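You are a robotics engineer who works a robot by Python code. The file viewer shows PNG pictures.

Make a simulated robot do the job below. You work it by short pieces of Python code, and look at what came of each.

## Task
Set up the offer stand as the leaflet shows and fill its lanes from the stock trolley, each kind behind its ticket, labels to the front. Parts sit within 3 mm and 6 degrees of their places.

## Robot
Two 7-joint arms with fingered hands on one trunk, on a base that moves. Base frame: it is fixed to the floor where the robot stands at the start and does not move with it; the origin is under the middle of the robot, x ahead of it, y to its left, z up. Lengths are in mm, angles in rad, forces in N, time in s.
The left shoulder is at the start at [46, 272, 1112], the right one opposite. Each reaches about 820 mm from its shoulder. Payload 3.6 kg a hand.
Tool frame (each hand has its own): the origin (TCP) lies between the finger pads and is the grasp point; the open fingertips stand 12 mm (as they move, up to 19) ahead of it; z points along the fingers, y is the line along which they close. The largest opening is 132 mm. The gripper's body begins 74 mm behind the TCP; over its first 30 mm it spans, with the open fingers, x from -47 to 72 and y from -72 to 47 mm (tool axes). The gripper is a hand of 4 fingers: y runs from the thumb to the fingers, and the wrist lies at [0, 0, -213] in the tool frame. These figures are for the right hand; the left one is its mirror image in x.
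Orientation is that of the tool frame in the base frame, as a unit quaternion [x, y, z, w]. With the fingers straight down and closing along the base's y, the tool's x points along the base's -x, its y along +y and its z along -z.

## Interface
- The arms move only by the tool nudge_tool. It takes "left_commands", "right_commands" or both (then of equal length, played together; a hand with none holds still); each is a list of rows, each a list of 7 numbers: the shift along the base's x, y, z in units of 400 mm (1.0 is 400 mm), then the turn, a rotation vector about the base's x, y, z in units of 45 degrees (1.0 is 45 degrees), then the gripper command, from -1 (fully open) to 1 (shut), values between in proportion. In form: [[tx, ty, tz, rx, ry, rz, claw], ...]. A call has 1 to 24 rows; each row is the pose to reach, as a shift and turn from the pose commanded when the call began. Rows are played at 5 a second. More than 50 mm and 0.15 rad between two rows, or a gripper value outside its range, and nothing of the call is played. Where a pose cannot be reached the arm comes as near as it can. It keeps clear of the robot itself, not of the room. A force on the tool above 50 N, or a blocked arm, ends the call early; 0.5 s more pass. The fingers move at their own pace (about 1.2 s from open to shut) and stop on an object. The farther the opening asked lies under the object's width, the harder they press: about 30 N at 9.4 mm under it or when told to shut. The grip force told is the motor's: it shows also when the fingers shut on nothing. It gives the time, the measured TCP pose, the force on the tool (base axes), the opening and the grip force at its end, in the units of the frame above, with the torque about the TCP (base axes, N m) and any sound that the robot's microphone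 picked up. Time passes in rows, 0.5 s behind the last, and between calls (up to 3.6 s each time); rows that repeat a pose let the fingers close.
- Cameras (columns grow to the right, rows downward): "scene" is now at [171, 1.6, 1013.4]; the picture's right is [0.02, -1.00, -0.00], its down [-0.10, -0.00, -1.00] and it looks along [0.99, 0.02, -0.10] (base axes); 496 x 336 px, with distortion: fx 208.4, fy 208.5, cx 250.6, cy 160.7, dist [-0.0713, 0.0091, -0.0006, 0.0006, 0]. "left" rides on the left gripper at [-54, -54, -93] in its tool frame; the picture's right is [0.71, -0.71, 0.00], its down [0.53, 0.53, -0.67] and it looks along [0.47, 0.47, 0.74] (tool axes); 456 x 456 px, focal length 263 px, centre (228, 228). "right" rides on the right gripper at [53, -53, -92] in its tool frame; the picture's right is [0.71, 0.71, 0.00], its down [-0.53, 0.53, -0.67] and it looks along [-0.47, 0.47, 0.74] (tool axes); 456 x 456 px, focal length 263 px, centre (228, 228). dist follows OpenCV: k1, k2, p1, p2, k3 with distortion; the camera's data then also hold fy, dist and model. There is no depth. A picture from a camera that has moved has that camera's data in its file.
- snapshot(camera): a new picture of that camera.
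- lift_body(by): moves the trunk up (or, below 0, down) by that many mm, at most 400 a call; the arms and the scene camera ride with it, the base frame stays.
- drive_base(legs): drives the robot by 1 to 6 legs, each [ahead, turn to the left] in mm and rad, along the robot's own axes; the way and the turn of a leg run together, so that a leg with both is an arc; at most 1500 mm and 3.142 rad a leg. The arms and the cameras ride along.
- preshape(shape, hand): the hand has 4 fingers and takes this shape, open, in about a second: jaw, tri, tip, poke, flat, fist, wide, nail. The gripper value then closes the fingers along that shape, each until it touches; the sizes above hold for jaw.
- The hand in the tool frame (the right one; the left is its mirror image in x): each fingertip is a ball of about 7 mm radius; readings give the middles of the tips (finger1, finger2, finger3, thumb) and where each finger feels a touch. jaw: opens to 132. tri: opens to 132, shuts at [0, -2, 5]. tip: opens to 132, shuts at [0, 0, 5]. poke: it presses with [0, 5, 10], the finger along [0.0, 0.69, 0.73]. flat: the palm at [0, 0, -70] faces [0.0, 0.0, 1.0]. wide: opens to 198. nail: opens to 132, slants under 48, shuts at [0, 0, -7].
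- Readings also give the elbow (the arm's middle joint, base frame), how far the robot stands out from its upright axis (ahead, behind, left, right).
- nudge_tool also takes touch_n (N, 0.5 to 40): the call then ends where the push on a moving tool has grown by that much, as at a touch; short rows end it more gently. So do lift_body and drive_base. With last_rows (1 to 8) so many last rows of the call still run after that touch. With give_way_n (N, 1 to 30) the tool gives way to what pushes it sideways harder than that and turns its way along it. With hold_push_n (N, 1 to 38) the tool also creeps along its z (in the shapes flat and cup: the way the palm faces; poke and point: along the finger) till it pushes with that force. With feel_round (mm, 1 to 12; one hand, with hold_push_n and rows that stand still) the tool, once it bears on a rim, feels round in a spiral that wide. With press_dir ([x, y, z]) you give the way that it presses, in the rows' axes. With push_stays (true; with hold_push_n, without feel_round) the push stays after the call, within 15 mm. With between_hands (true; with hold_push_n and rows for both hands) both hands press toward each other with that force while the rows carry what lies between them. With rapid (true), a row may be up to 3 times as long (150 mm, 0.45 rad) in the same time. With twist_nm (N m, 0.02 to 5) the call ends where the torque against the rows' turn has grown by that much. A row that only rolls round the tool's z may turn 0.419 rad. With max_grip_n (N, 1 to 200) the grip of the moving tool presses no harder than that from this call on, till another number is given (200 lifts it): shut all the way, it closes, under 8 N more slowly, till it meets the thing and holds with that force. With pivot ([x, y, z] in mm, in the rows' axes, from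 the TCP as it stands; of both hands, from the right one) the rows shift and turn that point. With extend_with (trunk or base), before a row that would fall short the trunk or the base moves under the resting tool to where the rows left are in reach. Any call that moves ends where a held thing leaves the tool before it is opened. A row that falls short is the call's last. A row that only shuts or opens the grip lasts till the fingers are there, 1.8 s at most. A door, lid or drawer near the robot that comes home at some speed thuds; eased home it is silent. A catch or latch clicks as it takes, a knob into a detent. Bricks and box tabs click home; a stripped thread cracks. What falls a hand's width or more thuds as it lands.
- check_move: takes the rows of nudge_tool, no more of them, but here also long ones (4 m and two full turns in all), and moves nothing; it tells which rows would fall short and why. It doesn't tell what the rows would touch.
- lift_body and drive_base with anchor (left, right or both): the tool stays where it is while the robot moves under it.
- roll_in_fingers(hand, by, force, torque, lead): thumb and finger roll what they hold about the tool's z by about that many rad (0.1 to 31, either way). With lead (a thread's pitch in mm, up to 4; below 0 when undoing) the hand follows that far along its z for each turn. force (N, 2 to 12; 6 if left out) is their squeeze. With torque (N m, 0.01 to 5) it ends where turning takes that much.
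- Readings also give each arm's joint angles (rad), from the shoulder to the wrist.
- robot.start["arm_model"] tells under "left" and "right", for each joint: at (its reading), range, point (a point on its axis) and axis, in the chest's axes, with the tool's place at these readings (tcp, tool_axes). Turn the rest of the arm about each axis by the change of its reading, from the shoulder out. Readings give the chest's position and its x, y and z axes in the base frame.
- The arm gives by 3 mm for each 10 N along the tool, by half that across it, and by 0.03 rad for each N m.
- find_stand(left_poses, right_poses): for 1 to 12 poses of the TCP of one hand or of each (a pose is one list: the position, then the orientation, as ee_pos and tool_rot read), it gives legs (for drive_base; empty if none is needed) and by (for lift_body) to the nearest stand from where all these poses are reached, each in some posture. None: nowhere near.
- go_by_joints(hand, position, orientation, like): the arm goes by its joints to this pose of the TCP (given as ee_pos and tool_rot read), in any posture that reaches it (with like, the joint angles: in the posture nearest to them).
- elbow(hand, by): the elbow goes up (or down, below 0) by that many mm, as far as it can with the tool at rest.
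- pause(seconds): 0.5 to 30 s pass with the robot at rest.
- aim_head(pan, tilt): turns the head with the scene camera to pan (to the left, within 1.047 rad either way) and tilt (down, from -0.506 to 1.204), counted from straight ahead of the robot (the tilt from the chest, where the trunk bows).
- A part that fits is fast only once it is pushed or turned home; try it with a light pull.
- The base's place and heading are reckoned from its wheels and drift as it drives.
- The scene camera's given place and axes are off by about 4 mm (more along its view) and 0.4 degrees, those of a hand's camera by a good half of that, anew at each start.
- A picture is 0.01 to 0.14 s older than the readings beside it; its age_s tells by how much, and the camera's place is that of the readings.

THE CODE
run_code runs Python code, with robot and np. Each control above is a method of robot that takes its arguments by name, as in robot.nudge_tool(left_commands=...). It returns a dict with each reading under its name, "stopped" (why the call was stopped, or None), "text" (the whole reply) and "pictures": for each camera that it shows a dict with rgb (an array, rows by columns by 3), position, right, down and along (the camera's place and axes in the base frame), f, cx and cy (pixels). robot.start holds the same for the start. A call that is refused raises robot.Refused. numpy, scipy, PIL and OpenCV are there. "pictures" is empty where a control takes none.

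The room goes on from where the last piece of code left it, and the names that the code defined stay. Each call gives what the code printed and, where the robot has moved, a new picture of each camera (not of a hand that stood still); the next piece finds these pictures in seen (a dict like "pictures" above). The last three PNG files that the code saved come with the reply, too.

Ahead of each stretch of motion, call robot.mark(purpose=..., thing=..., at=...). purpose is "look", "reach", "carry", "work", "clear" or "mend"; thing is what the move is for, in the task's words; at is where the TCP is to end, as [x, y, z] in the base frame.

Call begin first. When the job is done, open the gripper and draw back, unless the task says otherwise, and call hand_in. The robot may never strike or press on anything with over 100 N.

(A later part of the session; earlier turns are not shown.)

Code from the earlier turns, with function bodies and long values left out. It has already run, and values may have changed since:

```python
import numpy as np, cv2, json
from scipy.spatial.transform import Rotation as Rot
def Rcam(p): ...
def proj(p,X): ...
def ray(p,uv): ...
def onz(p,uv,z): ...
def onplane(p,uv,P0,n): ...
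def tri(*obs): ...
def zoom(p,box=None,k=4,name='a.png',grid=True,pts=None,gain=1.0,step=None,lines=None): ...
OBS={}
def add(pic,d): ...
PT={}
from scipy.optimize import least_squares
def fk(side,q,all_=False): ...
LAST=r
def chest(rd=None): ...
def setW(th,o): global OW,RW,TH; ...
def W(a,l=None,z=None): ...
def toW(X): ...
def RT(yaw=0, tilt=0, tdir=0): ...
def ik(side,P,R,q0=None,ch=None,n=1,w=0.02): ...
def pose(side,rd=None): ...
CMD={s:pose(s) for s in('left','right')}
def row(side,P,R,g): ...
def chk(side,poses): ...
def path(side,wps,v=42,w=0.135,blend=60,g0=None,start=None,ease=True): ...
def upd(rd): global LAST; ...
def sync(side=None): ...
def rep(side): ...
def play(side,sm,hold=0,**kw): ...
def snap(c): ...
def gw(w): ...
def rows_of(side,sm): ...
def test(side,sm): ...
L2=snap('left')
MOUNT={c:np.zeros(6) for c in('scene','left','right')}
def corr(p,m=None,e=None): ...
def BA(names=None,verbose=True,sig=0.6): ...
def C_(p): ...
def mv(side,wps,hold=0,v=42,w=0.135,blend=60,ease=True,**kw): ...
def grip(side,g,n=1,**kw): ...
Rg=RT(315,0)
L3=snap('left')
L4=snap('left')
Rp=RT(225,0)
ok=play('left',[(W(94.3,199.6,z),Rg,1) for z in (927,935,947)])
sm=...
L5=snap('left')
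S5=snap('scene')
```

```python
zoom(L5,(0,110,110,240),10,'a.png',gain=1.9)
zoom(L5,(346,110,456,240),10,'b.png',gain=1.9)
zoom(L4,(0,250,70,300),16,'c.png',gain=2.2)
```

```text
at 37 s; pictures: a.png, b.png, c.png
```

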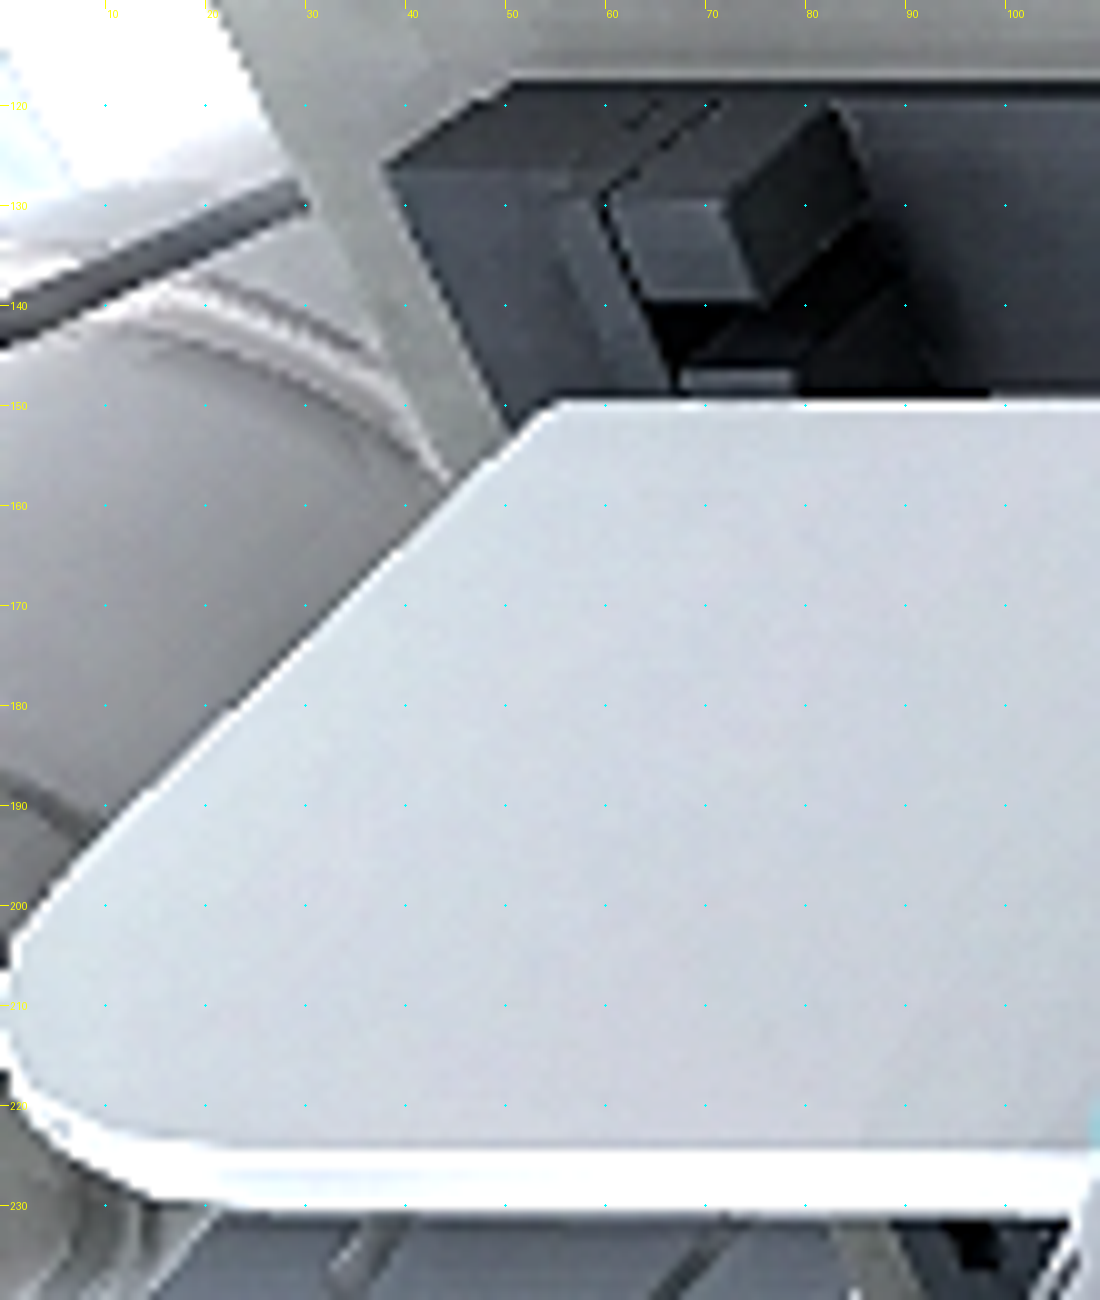

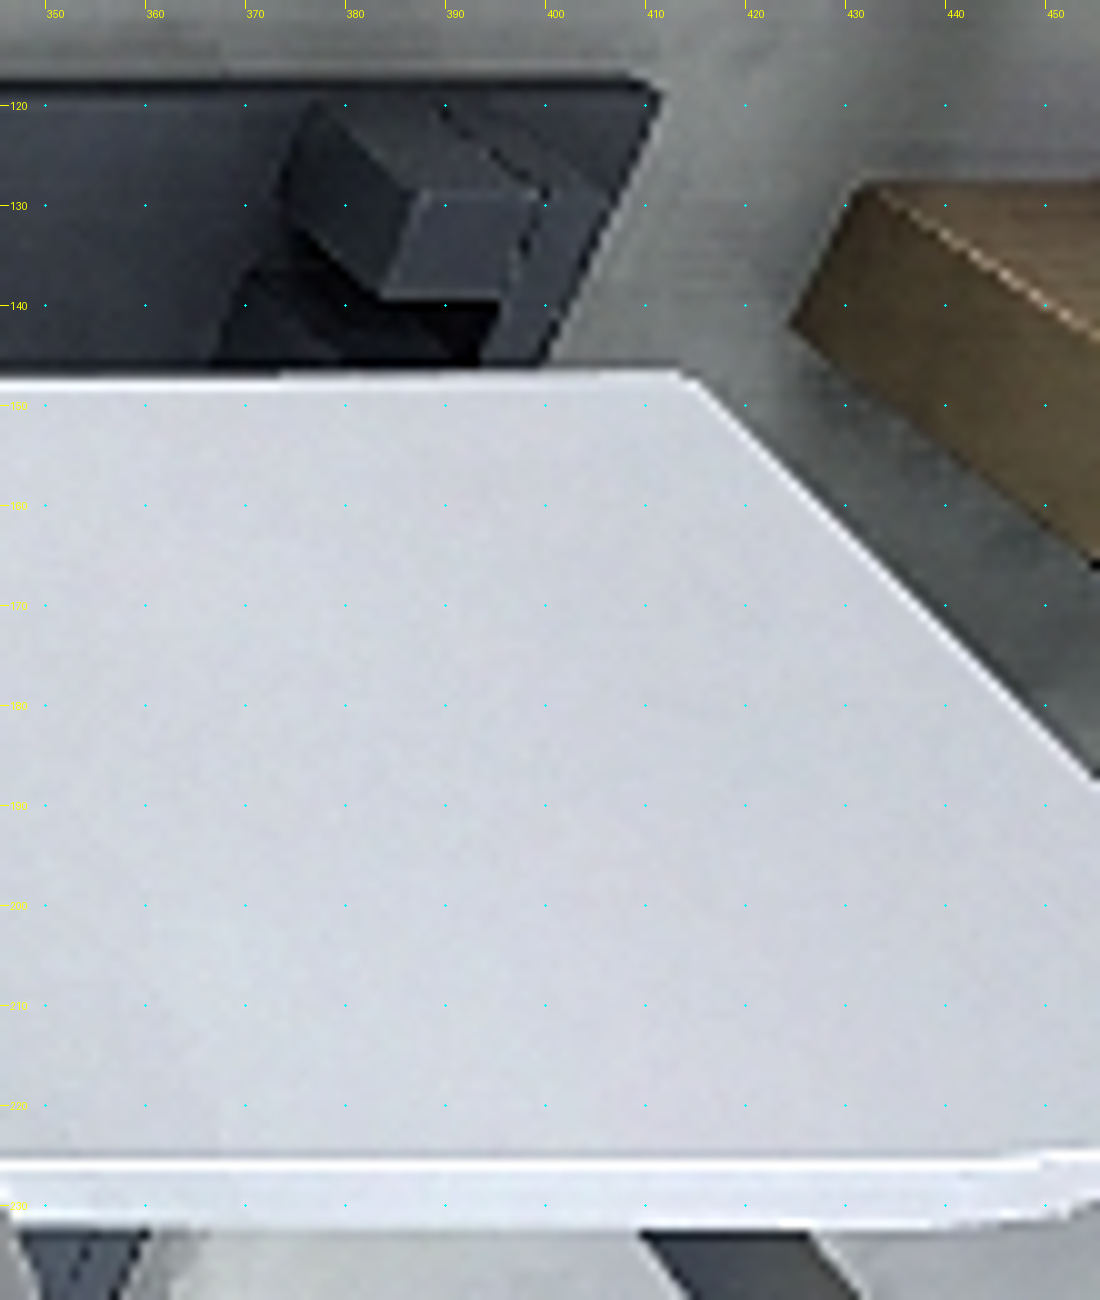

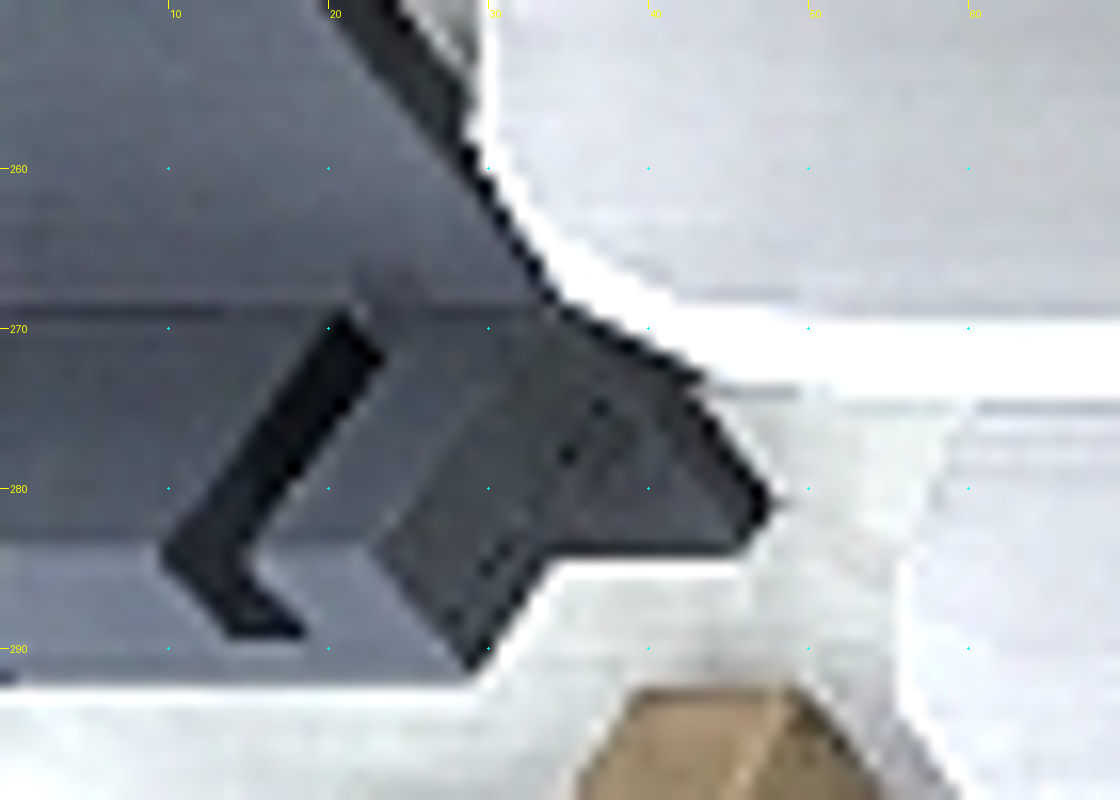

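```python
add(L5,dict(B1il=(383.2,139.3),B1ol=(395.6,139.3),Brl=(386.8,128.4),Brlb=(377,119.3),F1=(71.3,143),B1=(388,142.7),riserLegBR=(424.5,142),Frl=(71.5,129.3)))
add(L4,dict(B1il=(14.5,283.3),B1ol=(18.6,289.4),Brl=(22.6,283.4),Brlb=(33,268.8),B1=(14.1,286.3),D1BR=(36.5,162.5),D1BL=(421.5,162.5),orTL=(155.5,115.5),purTR=(298,115)))
BA(verbose=False);print(MOUNT)
for k in ['B1il','B1ol','Brl','Brlb','B1','F1','F2','B2','D1BR','D1BL']: print(k,toW(PT[k]),[np.round(proj(C_(p),PT[k])[0]-uv,1).tolist() for p,uv in OBS[k]])
for z in (871,872,873): print(z,[toW(onz(C_(L5),uv,z))[:2] for uv in [(63.5,139.7),(75.7,139.7),(67,146.4),(79,146.4),(383.2,139.3),(395.6,139.3)]])
def fitplate(obs,x0,Lp,Hp,t,free=(),verbose=True):
    # plate frame: x along length, y normal, z up from bottom edge. obs: (cam, kind, data, uv): kind 'p' point, 'l' line(two pts); coords as multiples of (L/2,t/2,H)
    def f(x):
        R=RW@Rot.from_rotvec(x[3:6]).as_matrix();o=W(x[:3]);sc=np.array([x[6]/2,t/2,x[7]]);res=[]
        for c,kind,d,uv,sg in obs:
            X=o+(np.atleast_2d(d)*sc)@R.T
            if kind=='p': res+=list((proj(c,X)[0]-uv)/sg)
            else:
                v=ray(c,uv);n=np.cross(X[0]-c['position'],X[1]-c['position']);n/=np.linalg.norm(n);res.append(n@v*c['f']/sg)
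        res+=[(x[6]-Lp[0])/Lp[1],(x[7]-Hp[0])/Hp[1]]
        for fn in free: res+=list(np.atleast_1d(fn(o,R,x)))
        return np.array(res)
    s=least_squares(f,np.r_[x0,Lp[0],Hp[0]])
    cov=np.linalg.inv(s.jac.T@s.jac)
    if verbose: print('plate',s.x[:3],np.round(s.x[3:6],4).tolist(),s.x[6:],'sd',np.round(np.sqrt(np.diag(cov)),3).tolist(),'\nres',s.fun)
    return s.x
c=C_(L5);cs=C_(S5)
bot=[(-1,1,0),(1,1,0)];topn=[(-1,1,1),(1,1,1)];topf=[(-1,-1,1),(1,-1,1)];e0=[(-1,1,0),(-1,1,1)];e1=[(1,1,0),(1,1,1)]
ob=[(c,'l',bot,(60,149.4),.3),(c,'l',bot,(410,146.4),.3),(c,'l',topn,(30,224.2),.4),(c,'l',topn,(430,225.2),.4),(c,'l',topf,(30,230.8),.4),(c,'l',topf,(430,232.6),.4),
 (c,'l',e0,(44,158.3),.4),(c,'l',e0,(10,191.5),.4),(c,'l',e1,(425,156.8),.4),(c,'l',e1,(450,182.3),.4),
 (cs,'p',[(-1,-1,0)],(97,213.7),1.2),(cs,'p',[(1,-1,0)],(155,134.5),1.5)]
Pt,Rt=pose('left')
xd=fitplate(ob,[108,0,891,0,0,0],(226,.5),(70,3),3.6,free=[lambda o,R,x:((Pt+Rt@[0,0,4]-o)@R[:,1])/1.0])
```

```text
{'scene': array([-0.1,  1.4,  2.3, -2.7, -2.1,  0.7]), 'left': array([ 0.2, -0.5, -1.7,  1.2,  0.8, -1. ]), 'right': array([ 0.5,  0.4, -9.1, -1. ,  1.5, -1.1])}
B1il [218.    0.8 870.5] [[-0.0, 0.0], [0.0, 0.1]]
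B1ol [225.7   1.4 872. ] [[-0.1, 0.0], [0.1, 0.1]]
Brl [217.4   8.7 870.8] [[0.1, -0.1], [-0.2, -0.2]]
Brlb [218.    8.6 853.4] [[-0.0, 0.0], [0.0, 0.0]]
B1 [221.7  -1.2 871.4] [[0.0, 0.2], [0.0, -0.2], [0.2, 0.4], [-0.1, 0.6], [-0.2, -0.1], [-0.1, 0.2]]
F1 [ -1.3  -1.3 872.1] [[0.0, -0.2], [0.5, 0.3], [0.1, -0.1], [0.0, -0.1]]
F2 [  -0.4 -108.4  870.7] [[0.1, -0.2], [-0.1, 0.2], [0.1, -0.1], [0.0, 0.1]]
B2 [ 218.8 -110.4  874.9] [[0.2, 0.2], [0.1, 0.5]]
D1BR [ 93.2  83.7 872.9] [[0.0, -0.1], [0.5, -0.1], [-0.1, -0.1], [-0.2, 0.6], [0.1, 0.3]]
D1BL [ 92.4 315.  874. ] [[0.2, -0.1], [-0.1, 0.1]]
871 [array([-6.6,  0.5]), array([2. , 0.5]), array([-6.1, -4.4]), array([ 2.5, -4.4]), array([217.7,   1.1]), array([226.4,   1.1])]
872 [array([-5.9,  1. ]), array([2.6, 1. ]), array([-5.5, -3.9]), array([ 3. , -3.9]), array([217.1,   1.5]), array([225.8,   1.5])]
873 [array([-5.3,  1.4]), array([3.2, 1.4]), array([-4.8, -3.5]), array([ 3.6, -3.5]), array([216.5,   1.9]), array([225.1,   1.9])]
plate [109.6   3.1 893.1] [0.0427, -0.0318, 0.0259] [226.2  70.5] sd [0.508, 0.321, 0.731, 0.01, 0.005, 0.003, 0.476, 0.988] 
res [ 0.1  0.2 -0.9 -1.4  1.   1.3  0.7 -0.2 -0.5  0.1 -0.7 -0.7 -0.9 -0.7  0.5  0.2 -0.9]
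at 37 s; pictures: none, as the robot has not moved
```

```python
from scipy.ndimage import map_coordinates,gaussian_filter1d
def gray(p):
    if '_g' not in p: p['_g']=p['rgb'].astype(float).mean(2)
    return p['_g']
def edge1(p,uv,nrm,pol=0,sr=3,wid=2,img=None):
    g=gray(p) if img is None else img;nrm=np.array(nrm,float);nrm/=np.linalg.norm(nrm);tg=np.array([-nrm[1],nrm[0]])
    s=np.arange(-sr-2,sr+2.01,.1);k=np.arange(-wid,wid+.1,1.)
    Q=np.array(uv)[None,None]+s[:,None,None]*nrm+k[None,:,None]*tg
    if Q.min()<0 or Q[...,0].max()>g.shape[1]-1 or Q[...,1].max()>g.shape[0]-1: return None,0
    pr=map_coordinates(g,[Q[...,1],Q[...,0]],order=1).mean(1);d=gaussian_filter1d(pr,6,order=1)*10
    d=np.abs(d) if pol==0 else d*pol
    d[np.abs(s)>sr]=-1e9;i=np.argmax(d)
    return np.array(uv)+s[i]*nrm,d[i]
def edges(p,X0,X1,n=8,pol=0,sr=3,thr=4,inside=None,mask=None):
    c=C_(p);out=[]
    for u in np.linspace(0,1,n):
        X=X0+(X1-X0)*u;a=proj(c,X)[0];b=proj(c,X+(X1-X0)*.01)[0];t=b-a;nr=np.array([-t[1],t[0]])
        if inside is not None and nr@(proj(c,inside)[0]-a)<0: nr=-nr
        if mask is not None and mask(a): continue
        q,s=edge1(p,a,nr,pol,sr)
        if q is not None and s>thr: out.append(q)
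    return out
def plateX(x,t):
    R=RW@Rot.from_rotvec(x[3:6]).as_matrix();o=W(x[:3]);sc=np.array([x[6]/2,t/2,x[7]])
    return lambda d:o+(np.array(d,float)*sc)@R.T
def drawplate(p,x,t,box,k,name,gain=1.5,extra=()):
    X=plateX(x,t);c=C_(p);Ls=[]
    for s in(1,-1):
        cs_=[(-1,s,0),(1,s,0),(1,s,1),(-1,s,1),(-1,s,0)]
        Ls.append([tuple(q) for i in range(4) for q in proj(c,np.linspace(X(cs_[i]),X(cs_[i+1]),6))])
    for E in extra: Ls.append([tuple(q) for q in proj(c,E)])
    zoom(p,box,k,name,gain=gain,lines=Ls)
TD=4.0
def fitdiv(p,x,ps=None,it=2,verbose=True,side='left'):
    Pt,Rt=pose(side,p['rd']);c=C_(p)
    for i in range(it):
        X=plateX(x,TD);ctr=X((0,1,.5));ob=[];sr=5 if i==0 else 2
        fm=lambda a:100<a[0]<355 and a[1]>180
        for ln,a,b,n,pol,s_,th in [(bot,(-.95,1,0),(.95,1,0),12,1,sr,8),(e0,(-1,1,.08),(-1,1,.62),6,1,sr+1,4),(e1,(1,1,.08),(1,1,.62),6,1,sr+1,4),(topf,(-.8,-1,1),(.8,-1,1),22,1,min(sr,3),8),(topn,(-.8,1,1),(.8,1,1),22,-1,min(sr,2.5),2)]:
            ob+=[(c,'l',ln,q,.5) for q in edges(p,X(a),X(b),n,pol,s_,th,ctr,fm)]
        x=fitplate(ob,x[:6],(226.2,.3),(70,.3),TD,free=[lambda o,R,x:((Pt+Rt@[0,0,4]-o)@R[:,1])/1.0],verbose=verbose and i==it-1)
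    return x
xd=fitdiv(L5,xd)
drawplate(L5,xd,TD,(0,110,456,260),3,'a.png');drawplate(S5,xd,TD,(70,90,180,230),8,'b.png',gain=1.8)
```

```text
plate [110.    2.7 893.1] [0.0434, -0.0305, 0.0251] [226.2  70. ] sd [0.545, 0.152, 0.318, 0.004, 0.005, 0.004, 0.296, 0.286] 
res [-0.2 -0.   0.3 -0.4 -0.2  0.2  0.4 -0.3 -0.1  0.2  0.2 -0.2  0.   0.   0.  -0.1  0.   0.1  0.  -0.  -0.  -0.  -0.   0.  -0.1 -0.3 -0.3  0.4  0.2  0.4  0.3
  0.3  0.2  0.2  0.  -0.1 -0.1 -0.3 -0.3 -0.4  0.   0.  -0.4]
at 37 s; pictures: a.png, b.png
```

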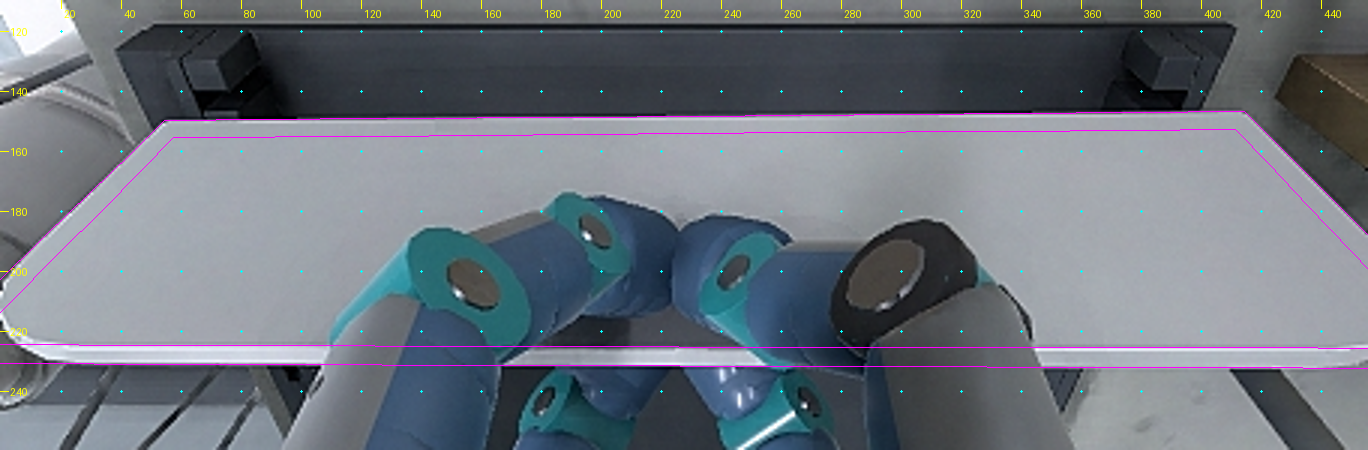

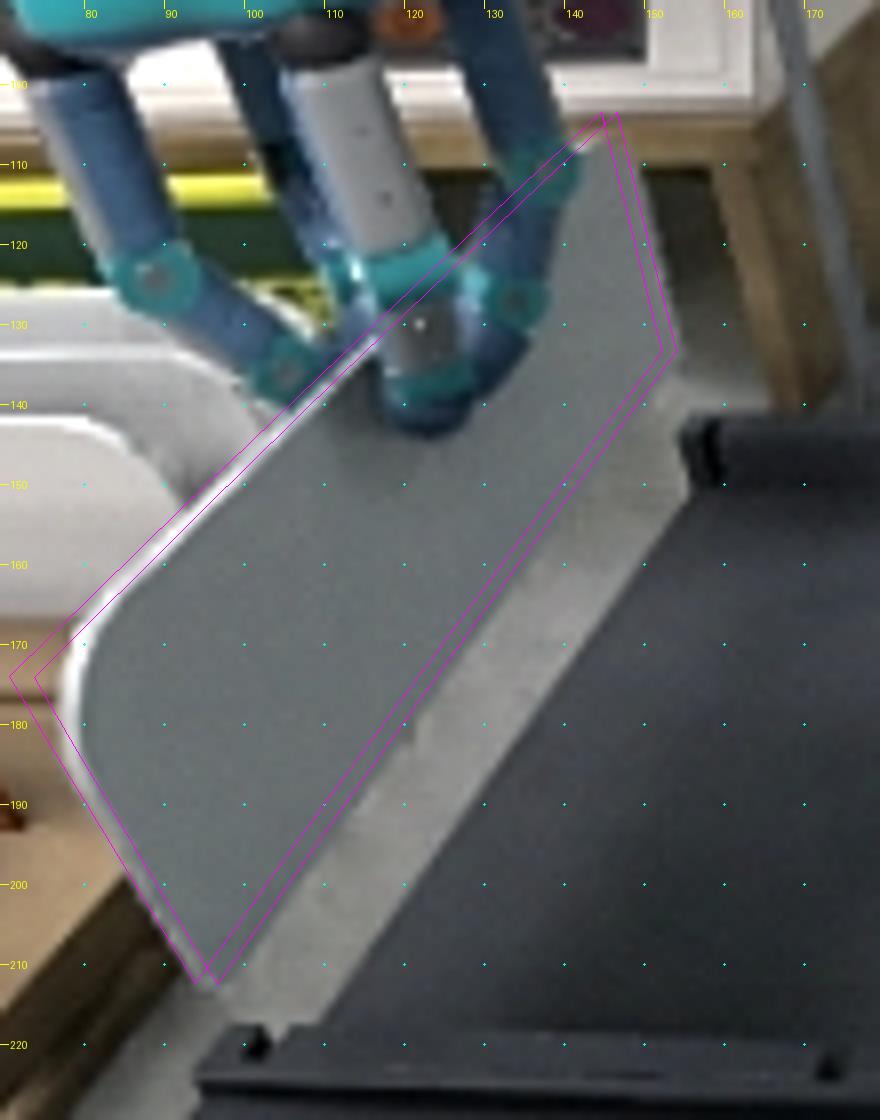

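```python
def target_for(side,rd,x,xt):
    # hand pose (as it should be measured) that takes the held thing from pose x to pose xt
    Pt,Rt=pose(side,rd)
    R0=RW@Rot.from_rotvec(x[3:6]).as_matrix();R1=RW@Rot.from_rotvec(xt[3:6]).as_matrix();dR=R1@R0.T
    return W(xt[:3])+dR@(Pt-W(x[:3])),dR@Rt
def cmd_for(side,P,R):
    Pm,Rm=pose(side);Pc,Rc=CMD[side]
    return P+(Pc-Pm),R@Rm.T@Rc
Pn,Rn=cmd_for('left',*target_for('left',L5['rd'],xd,[110,-1.3,876.5,0,0,0.003]))
print(toW(Pn))
mv('left',[(Pn,Rn,None)],v=8,w=0.02,hold=1)
L6=snap('left');S6=snap('scene')
xd6=fitdiv(L6,np.r_[110,-1.3,876.5,0,0,0.003,226.2,70])
zoom(L6,(20,120,110,190),12,'a.png',gain=1.9)
zoom(L6,(356,120,446,190),12,'b.png',gain=1.9)
drawplate(S6,xd6,TD,(70,100,180,240),8,'c.png',gain=1.8)
```

```text
[112.6  -1.2 938.5]
left t 38.9 W [112.7  -1.4 940.1] err [ 0.1 -0.2  1.6] rot [-0.004, -0.001, 0.001] F [-0.3  0.4 -0.4] T [0.03, 0.02, 0.0] w 7.2 gf 30.0 stop None
   q [1.716, 0.885, -1.97, 1.676, -1.25, 0.963, 1.688] elbow [ -44.5  190.3 1307.8]
   ! left_touch: [[-5.8, 2.5, 8.8], [-3.2, 7.4, 6.9], [6.2, -3.2, 6.4], [1.8, -5.3, 4.2]]
   ! left joints allow a turn about the tool's z of: [4.712, -1.745]
plate [112.1  -1.6 877.6] [-0.0026, -0.0022, 0.0055] [226.2  70. ] sd [0.544, 0.163, 0.313, 0.004, 0.004, 0.004, 0.296, 0.286] 
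res [-0.2  0.1  0.3 -0.4 -0.2  0.2  0.2 -0.3  0.1  0.3 -0.2 -0.   0.2  0.1 -0.1 -0.  -0.1 -0.   0.1  0.1 -0.  -0.  -0.2 -0.2 -0.3 -0.2  0.2  0.2  0.4  0.1  0.4
  0.1  0.2 -0.   0.2 -0.1 -0.1 -0.3 -0.2 -0.4  0.   0.  -0.2]
at 39 s; pictures: scene, left, a.png, b.png, c.png
```

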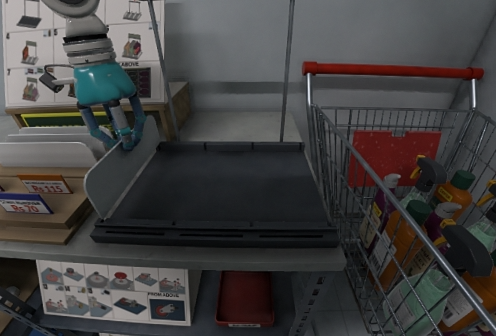

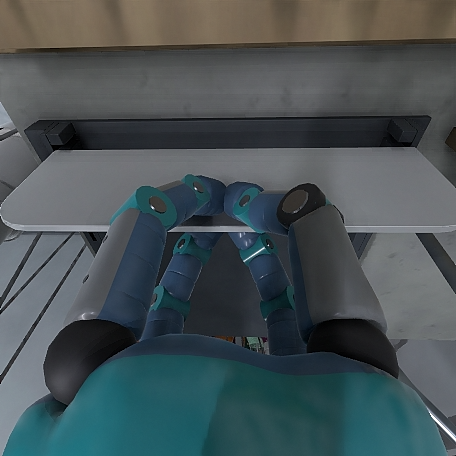

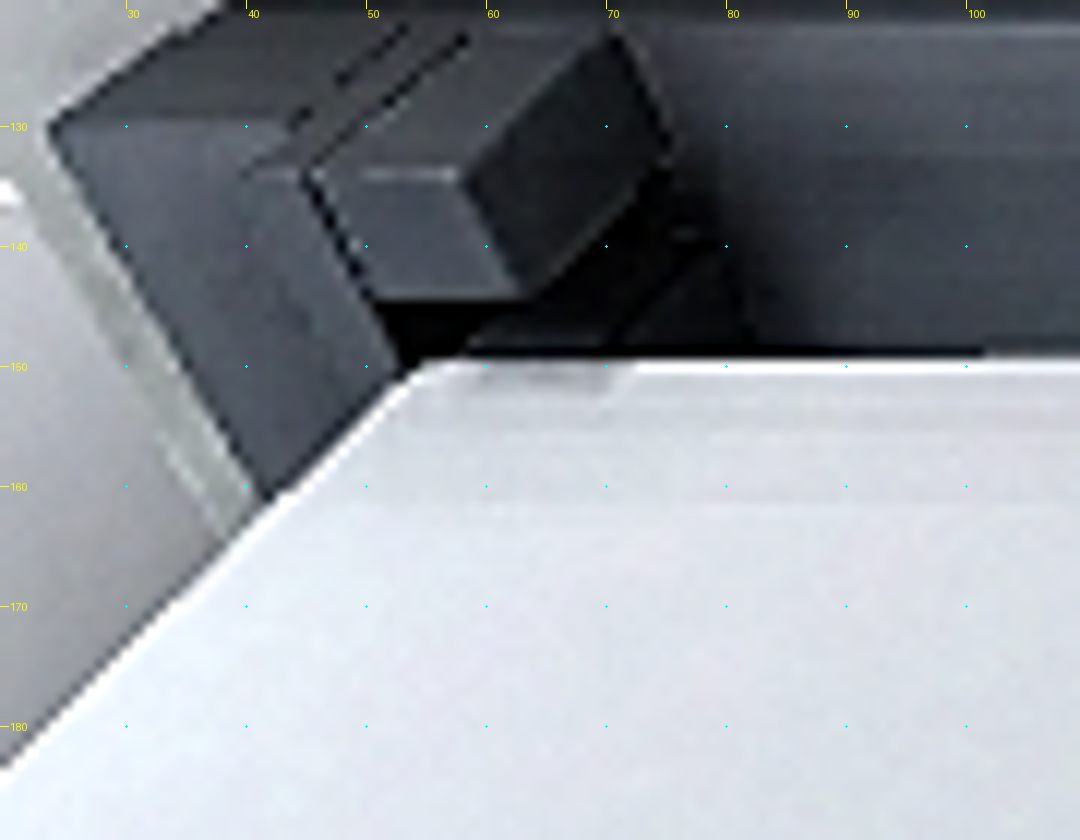

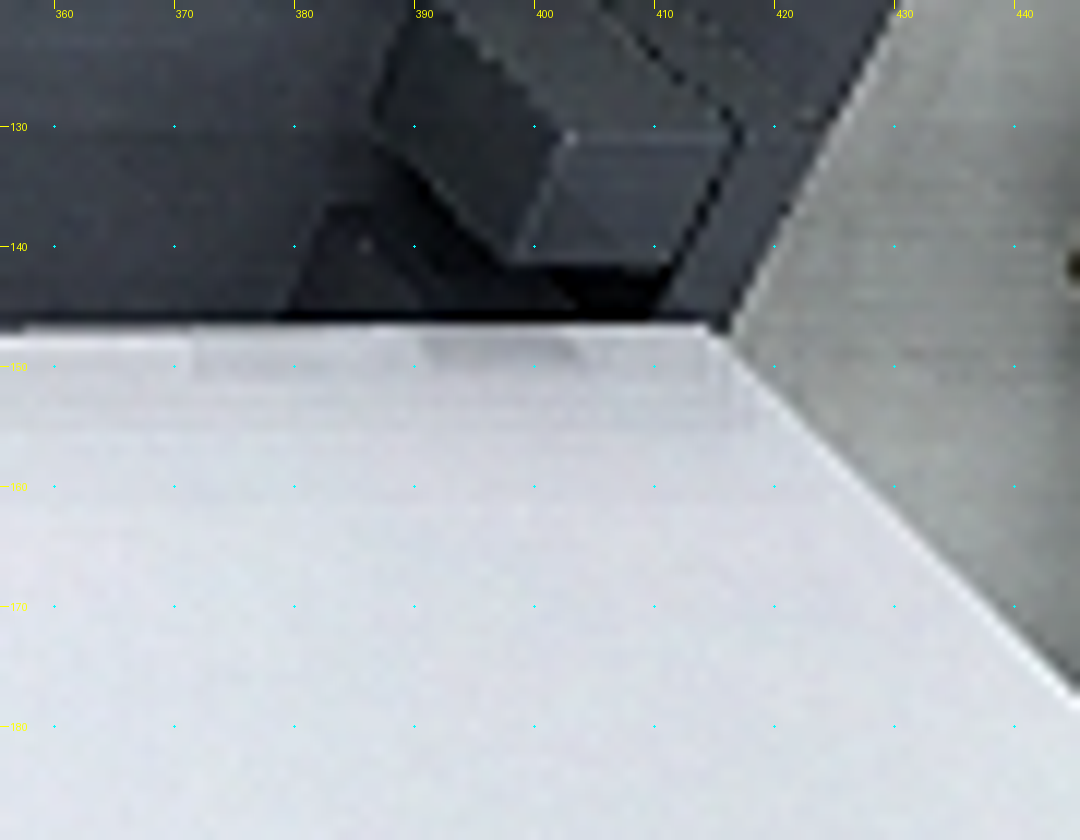

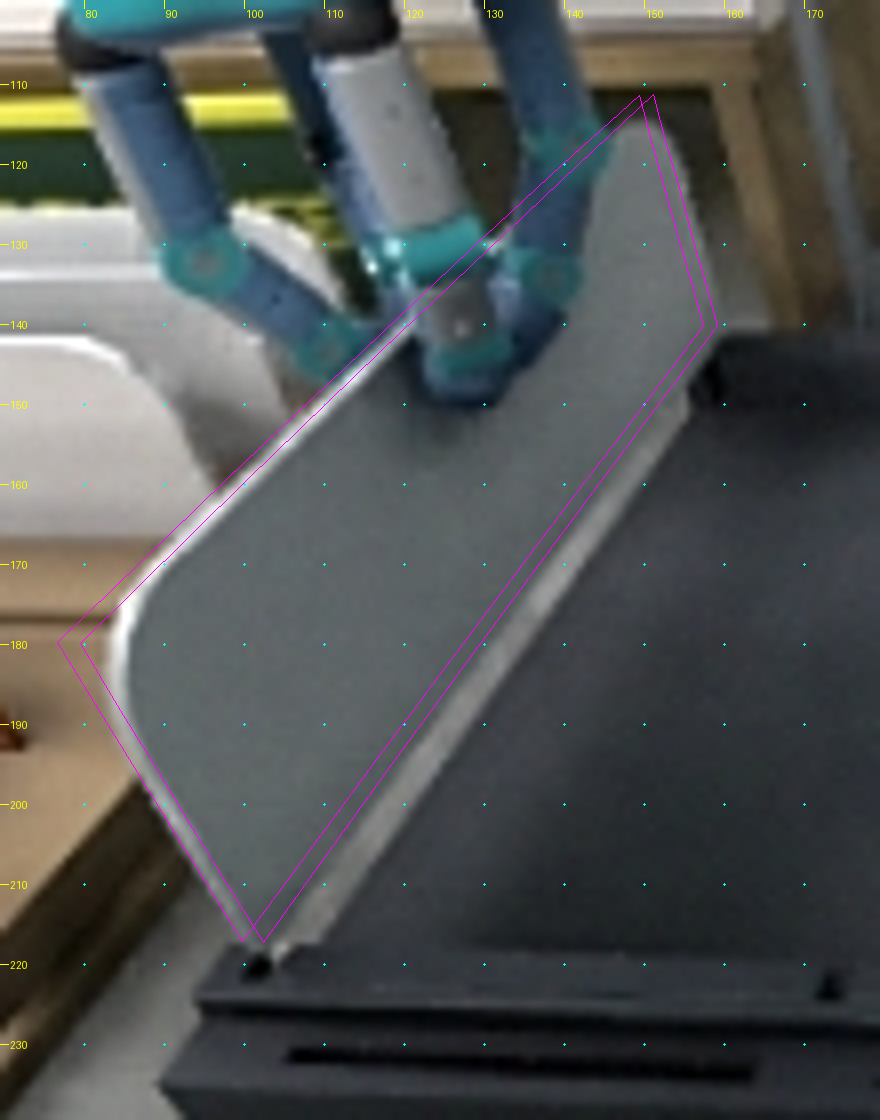

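```python
c=C_(L6)
for z in (870.5,871.5,872.5): print(z,[toW(onz(c,uv,z))[:2] for uv in [(50.3,144.4),(63,144.4),(397.7,141.5),(411.7,141.5),(60,152.2),(397,150)]])
for z in (875.5,876.5,877.5): print(z,[toW(onz(c,uv,z))[:2] for uv in [(54.3,149.5),(415,146.4)]])
add(L6,dict(B1il=(397.7,141.5),B1ol=(411.7,141.5),Brl=(402.6,130.7),Frl=(57.6,133.6),F1il=(63,144.4),F1ol=(50.3,144.4)))
add(L5,dict(F1il=(75.7,139.7),F1ol=(63.5,139.7)))
BA(verbose=False);print(MOUNT)
for k in ['B1il','B1ol','Brl','Frl','F1il','F1ol','B1','F1']: print(k,toW(PT[k]),[np.round(proj(C_(p),PT[k])[0]-uv,1).tolist() for p,uv in OBS[k]])
```

```text
870.5 [array([-7.4,  0.1]), array([1.3, 0. ]), array([218.4,   0.6]), array([227.1,   0.6]), array([-3.5, -5.6]), array([220.5,  -5.2])]
871.5 [array([-6.6,  0.6]), array([2. , 0.5]), array([217.8,   1.1]), array([226.4,   1.1]), array([-2.7, -5.1]), array([219.8,  -4.7])]
872.5 [array([-5.8,  1.1]), array([2.7, 1. ]), array([217.2,   1.6]), array([225.7,   1.6]), array([-2. , -4.6]), array([219.2,  -4.1])]
875.5 [array([-2.6, -1. ]), array([227.2,  -0.2])]
876.5 [array([-1.8, -0.5]), array([226.5,   0.3])]
877.5 [array([-1.1,  0. ]), array([225.8,   0.9])]
{'scene': array([-0.1,  1.4,  2.3, -2.7, -2.1,  0.8]), 'left': array([ 0.1, -0.5, -1.7,  1.1,  0.8, -1.1]), 'right': array([ 0.5,  0.4, -9. , -1.1,  1.6, -1.1])}
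B1il [218.    0.9 870.6] [[-0.0, -0.1], [0.1, 0.1], [-0.0, 0.1]]
B1ol [225.7   1.5 872.1] [[-0.1, -0.1], [0.1, 0.1], [0.0, 0.1]]
Brl [217.8   8.2 870.6] [[0.3, 0.4], [-0.2, -0.2], [-0.1, -0.5]]
Frl [  3.4   8.9 873.6] [[-0.0, -0.1], [0.0, 0.1]]
F1il [  3.5   1.6 873.5] [[0.0, 0.0], [-0.0, -0.0]]
F1ol [ -5.    1.6 873.5] [[0.0, 0.0], [-0.0, -0.1]]
B1 [221.7  -1.2 871.5] [[0.0, 0.2], [0.0, -0.2], [0.2, 0.4], [-0.1, 0.6], [-0.2, -0.1], [-0.1, 0.2]]
F1 [ -1.3  -1.3 872.2] [[0.0, -0.2], [0.5, 0.3], [0.1, -0.1], [0.0, -0.1]]
at 39 s; pictures: none, as the robot has not moved
```

```python
robot.mark(purpose="work",thing="divider",at=W(110,-1,916).tolist())
Pc,Rc=CMD['left'];Pb=Pc+RW@np.array([-2.2,0.4,0])
sm=[(Pb+[0,0,-dz],Rc,1) for dz in (1.5,3.5,5.5,7.5,10,13,16,19,21,23,25,27)]
play('left',sm,touch_n=4)
print(LAST['text'][-400:])
L7=snap('left');S7=snap('scene')
xd7=fitdiv(L7,np.r_[xd6[:3]+toW(pose('left')[0])-toW(pose('left',L6['rd'])[0]),xd6[3:]])
zoom(L7,(0,110,456,260),3,'a.png',gain=1.7)
zoom(S7,(70,100,180,240),8,'c.png',gain=1.8)
```

```text
left t 40.2 W [111.6  -2.1 936.7] err [0. 0. 0.] rot [0.0, 0.0, 0.0] F [ 0.1 -0.4  0.2] T [0.01, -0.0, 0.01] w 6.6 gf 30.5 stop stopped in row 4 (left hand): the force on the tool changed by as much as was asked; the commanded pose now lies on the row's line, as far along as the tool got
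   q [1.712, 0.885, -1.974, 1.682, -1.258, 0.955, 1.696] elbow [ -46.1  192.2 1307.9]
   ! left_touch: [[-5.2, 3.1, 8.7], [-3.4, 6.8, 7.0], [6.8, -3.5, 6.1], [2.9, -5.6, 3.1]]
   ! left joints allow a turn about the tool's z of: [4.712, -1.745]
   ! stopped in row 4 (left hand): the force on the tool changed by as much as was asked; the commanded pose now lies on the row's line, as far along as the tool got
 y, heading: [478.9, -633.2, 0.335]
stands out: [528.0, 260.0, 488.0, 557.0]
chest position: [484.0, -630.5, 1215.9]
chest axes: [[0.9434, 0.3313, -0.0119], [-0.3313, 0.9435, 0.0001], [0.0113, 0.0039, 0.9999]]
head pan, tilt: [-0.002, 0.6]
stopped in row 4 (left hand): the force on the tool changed by as much as was asked; the commanded pose now lies on the row's line, as far along as the tool got
plate [109.6  -1.  874. ] [0.001, 0.0018, 0.007] [226.3  70. ] sd [0.542, 0.163, 0.312, 0.004, 0.004, 0.004, 0.296, 0.286] 
res [ 0.1 -0.3  0.   0.5 -0.2  0.2 -0.3 -0.   0.4 -0.2  0.2 -0.1 -0.3  0.1  0.   0.4  0.   0.1 -0.1  0.1 -0.  -0.  -0.4 -0.4 -0.3 -0.3 -0.3 -0.2 -0.2  0.   0.2
  0.3  0.4  0.6  0.1  0.1 -0.2  0.   0.2  0.2 -0.1 -1.2]
at 40 s; pictures: scene, left, a.png, c.png
```

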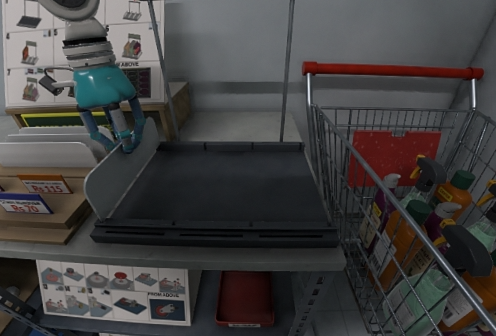

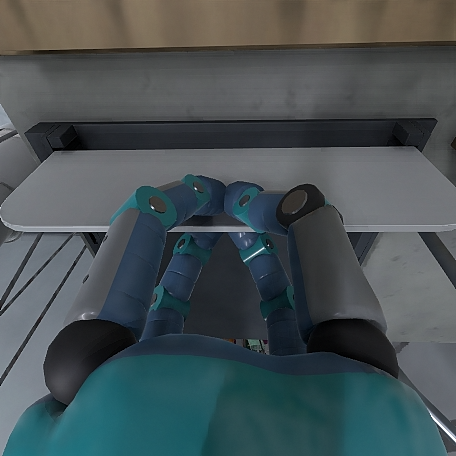

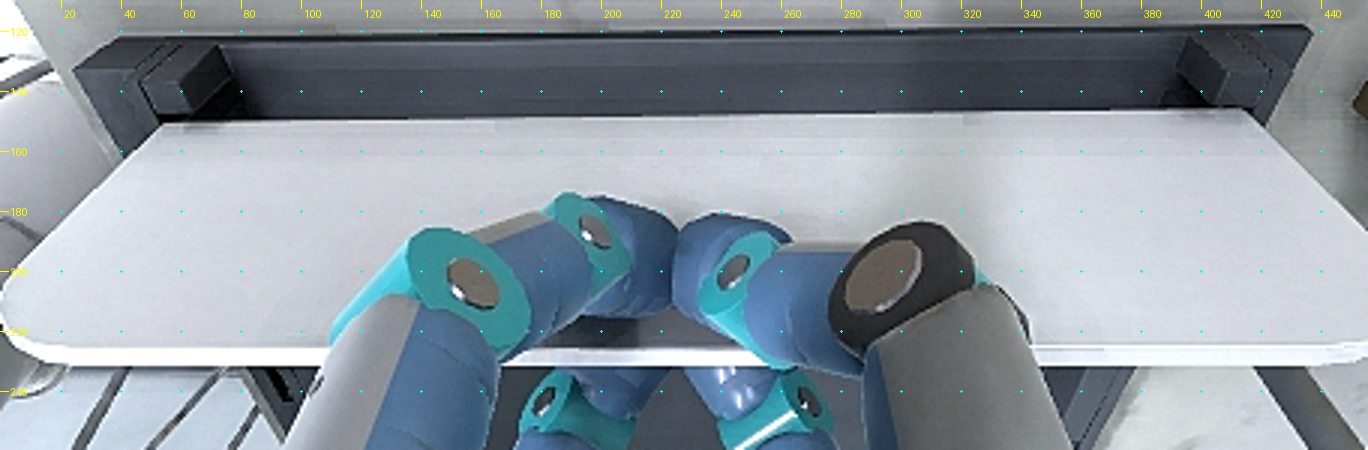

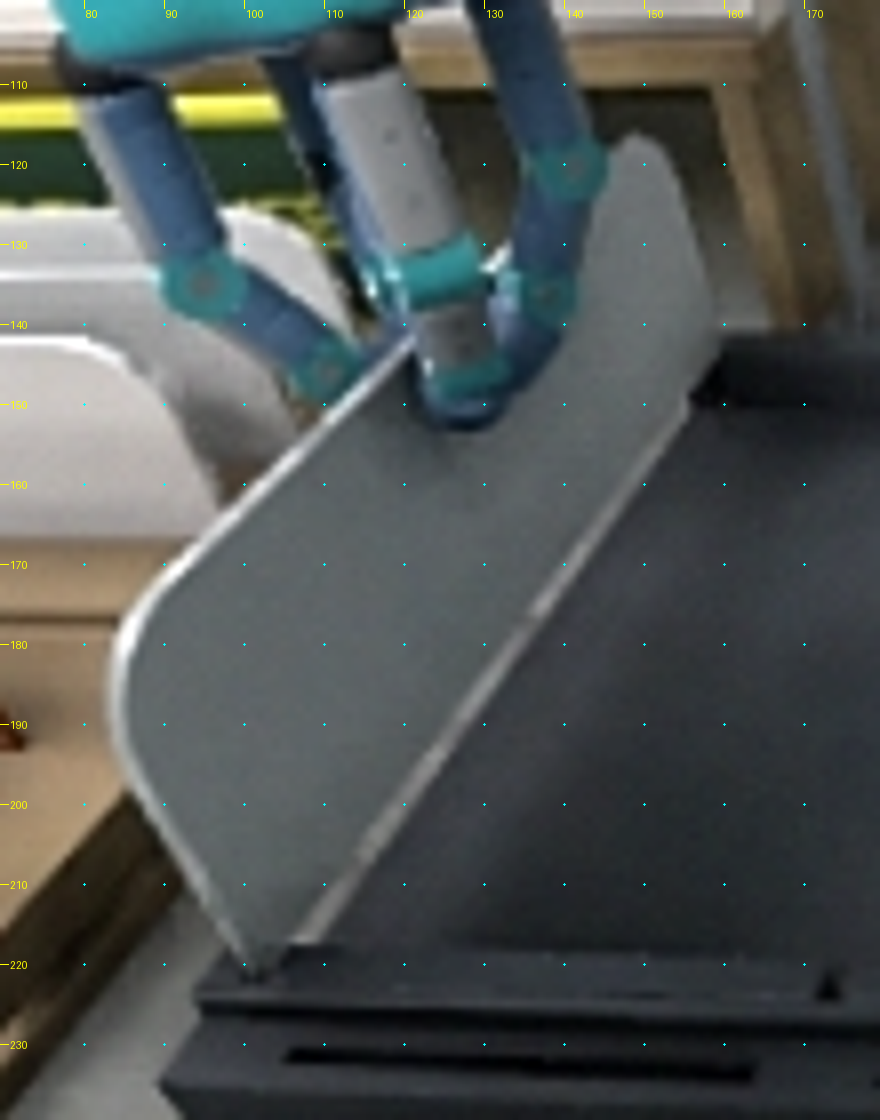

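```python
zoom(L7,(35,128,85,166),24,'a.png',gain=2.2,step=5)
zoom(L7,(385,126,435,164),24,'b.png',gain=2.2,step=5)
g=gray(L7)
for col in (57,60,62,70,405,408,412): print(col,g[141:156,col].round(0))
g=gray(L6)
for col in (57,60,70,400,405,408): print(col,g[139:156,col].round(0))
```

```text
57 [ 49.  44.  42.  43.  41.  42.  42.   0.   0.   0. 119.  97. 107. 103. 112.]
60 [ 53.  46.  46.  45.  39.  43.  29.   0.   0.  24. 115. 105. 110. 109. 110.]
62 [ 16.  20.  19.  37.  39.  40.  31.   1.  14.  30. 101.  79.  87.  98. 111.]
70 [ 21.   7.   1.   3.   4.   2.   5.   3.   0.  31.  99.  84. 105. 100. 114.]
405 [ 26.  29.  34.  35.   7.  70.  92.  89.  97.  95. 102. 106. 109. 111. 110.]
408 [ 32.  33.  31.  34.   0.  60.  89.  84.  93.  94. 100. 107. 109. 110. 109.]
412 [ 37.  38.  38.  36.  16.  66.  86.  82.  89.  91.  99. 106. 109. 110. 112.]
57 [ 41.  43.  41.  44.  43.  46.   0.   0.   2.   0.   1. 123. 113. 109. 111. 111. 111.]
60 [ 37.  47.  47.  45.  43.  45.   0.   0.  13.  19.   4.  93.  87.  99. 109. 109. 110.]
70 [  0.   3.   2.   3.   3.   3.   4.   4.   7.   6.   0.  84.  96. 101. 117. 107. 109.]
400 [ 32.  26.  31.   8.   7.   8.   8.   0.  88.  83.  88.  95. 100. 105. 105. 107. 107.]
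405 [ 28.  33.  34.   6.   1.   4.   2.   1. 100.  96. 100.  97. 101. 104. 105. 106. 107.]
408 [ 34.  37.  34.  16.   1.   5.   3.   0. 105.  99. 100. 101. 102. 108. 106. 107. 106.]
at 40 s; pictures: a.png, b.png
```

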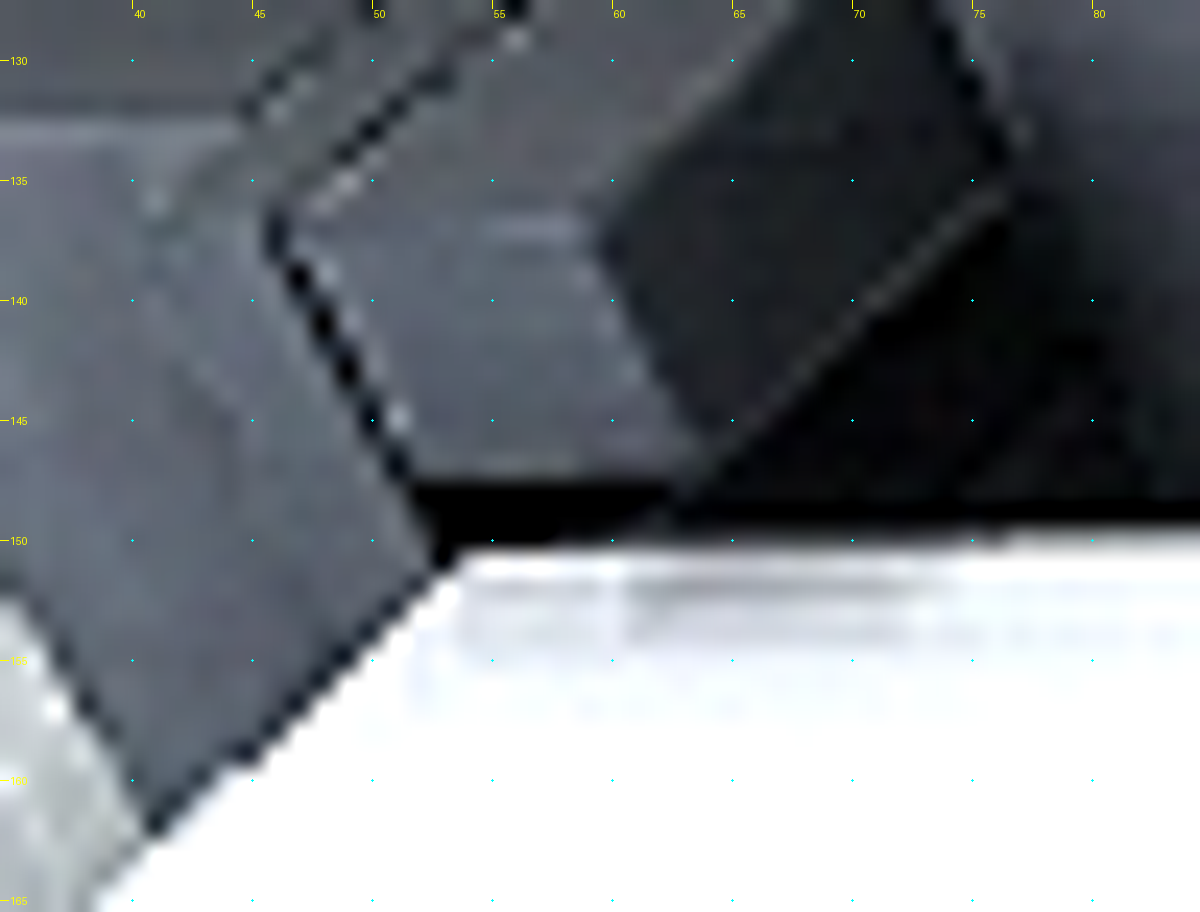

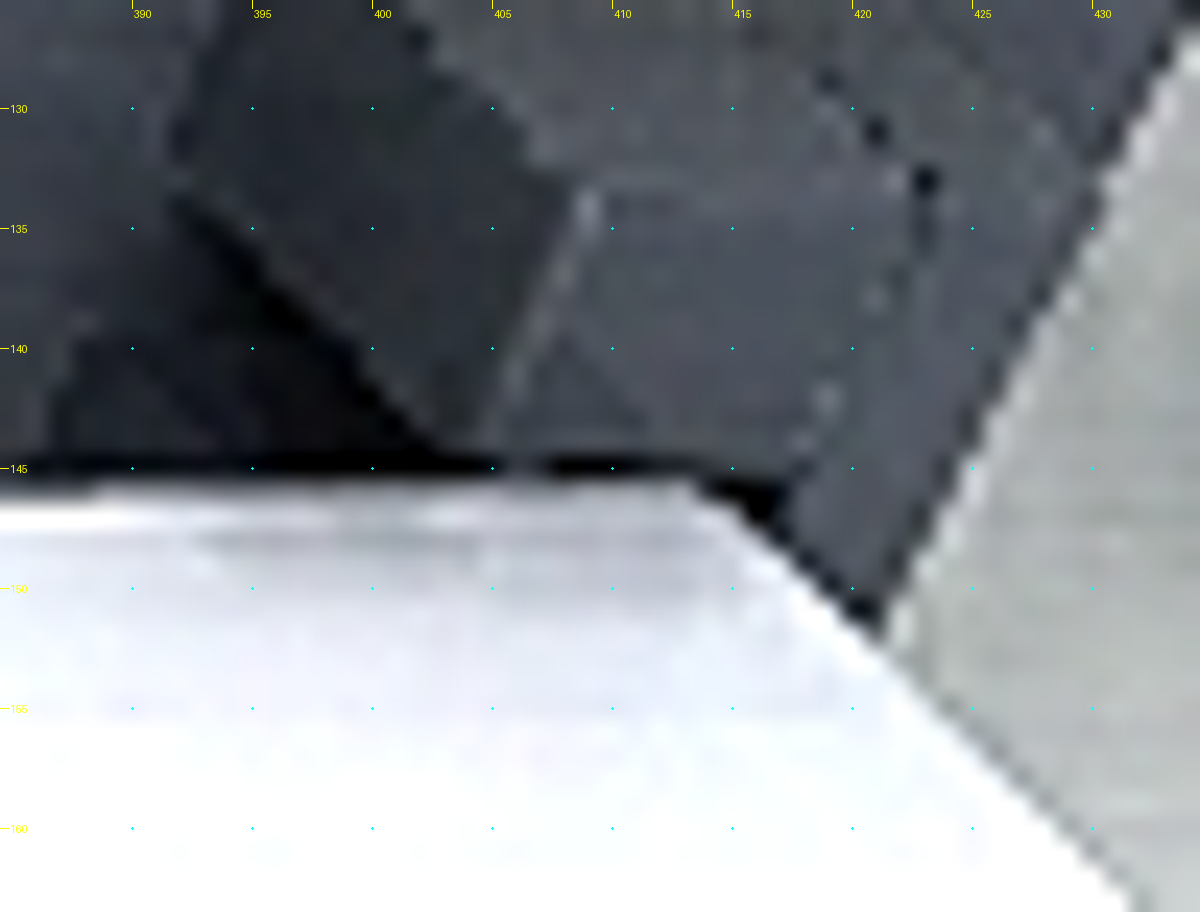

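```python
def rel(side,d=(0,0,0),rv=(0,0,0),piv=None):
    P,R=CMD[side];dR=Rot.from_rotvec(RW@np.array(rv,float)).as_matrix()
    o=P if piv is None else piv
    return o+dR@(P-o)+RW@np.array(d,float),dR@R
Pb,Rb=rel('left',(0.8,0.8,0.5),(0,0,-0.006))
sm=[(Pb,Rb,1)]*2+[(Pb+[0,0,-dz],Rb,1) for dz in (1.5,3,5,7.5,10,13,16,18,20,22,24)]
play('left',sm,touch_n=5)
L8=snap('left');S8=snap('scene')
zoom(L8,(20,125,90,175),17,'a.png',gain=1.9,step=5)
zoom(L8,(386,125,456,175),17,'b.png',gain=1.9,step=5)
zoom(S8,(70,100,180,240),8,'c.png',gain=1.8)
```

```text
left t 43.3 W [110.4   0.2 918.3] err [0. 0. 0.] rot [0.0, 0.0, 0.0] F [0.2 0.2 3.3] T [0.03, -0.02, 0.02] w 6.5 gf 30.4 stop stopped in row 13 (left hand): the force on the tool changed by as much as was asked; the commanded pose now lies on the row's line, as far along as the tool got
   q [1.677, 0.864, -1.981, 1.663, -1.285, 0.927, 1.695] elbow [ -43.4  191.1 1296.3]
   ! left_touch: [[-6.4, 2.5, 8.6], [-2.3, 6.8, 7.3], [5.7, -4.2, 5.5], [1.6, -5.8, 3.5]]
   ! left joints allow a turn about the tool's z of: [4.712, -1.745]
   ! stopped in row 13 (left hand): the force on the tool changed by as much as was asked; the commanded pose now lies on the row's line, as far along as the tool got
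at 43 s; pictures: scene, left, a.png, b.png, c.png
```

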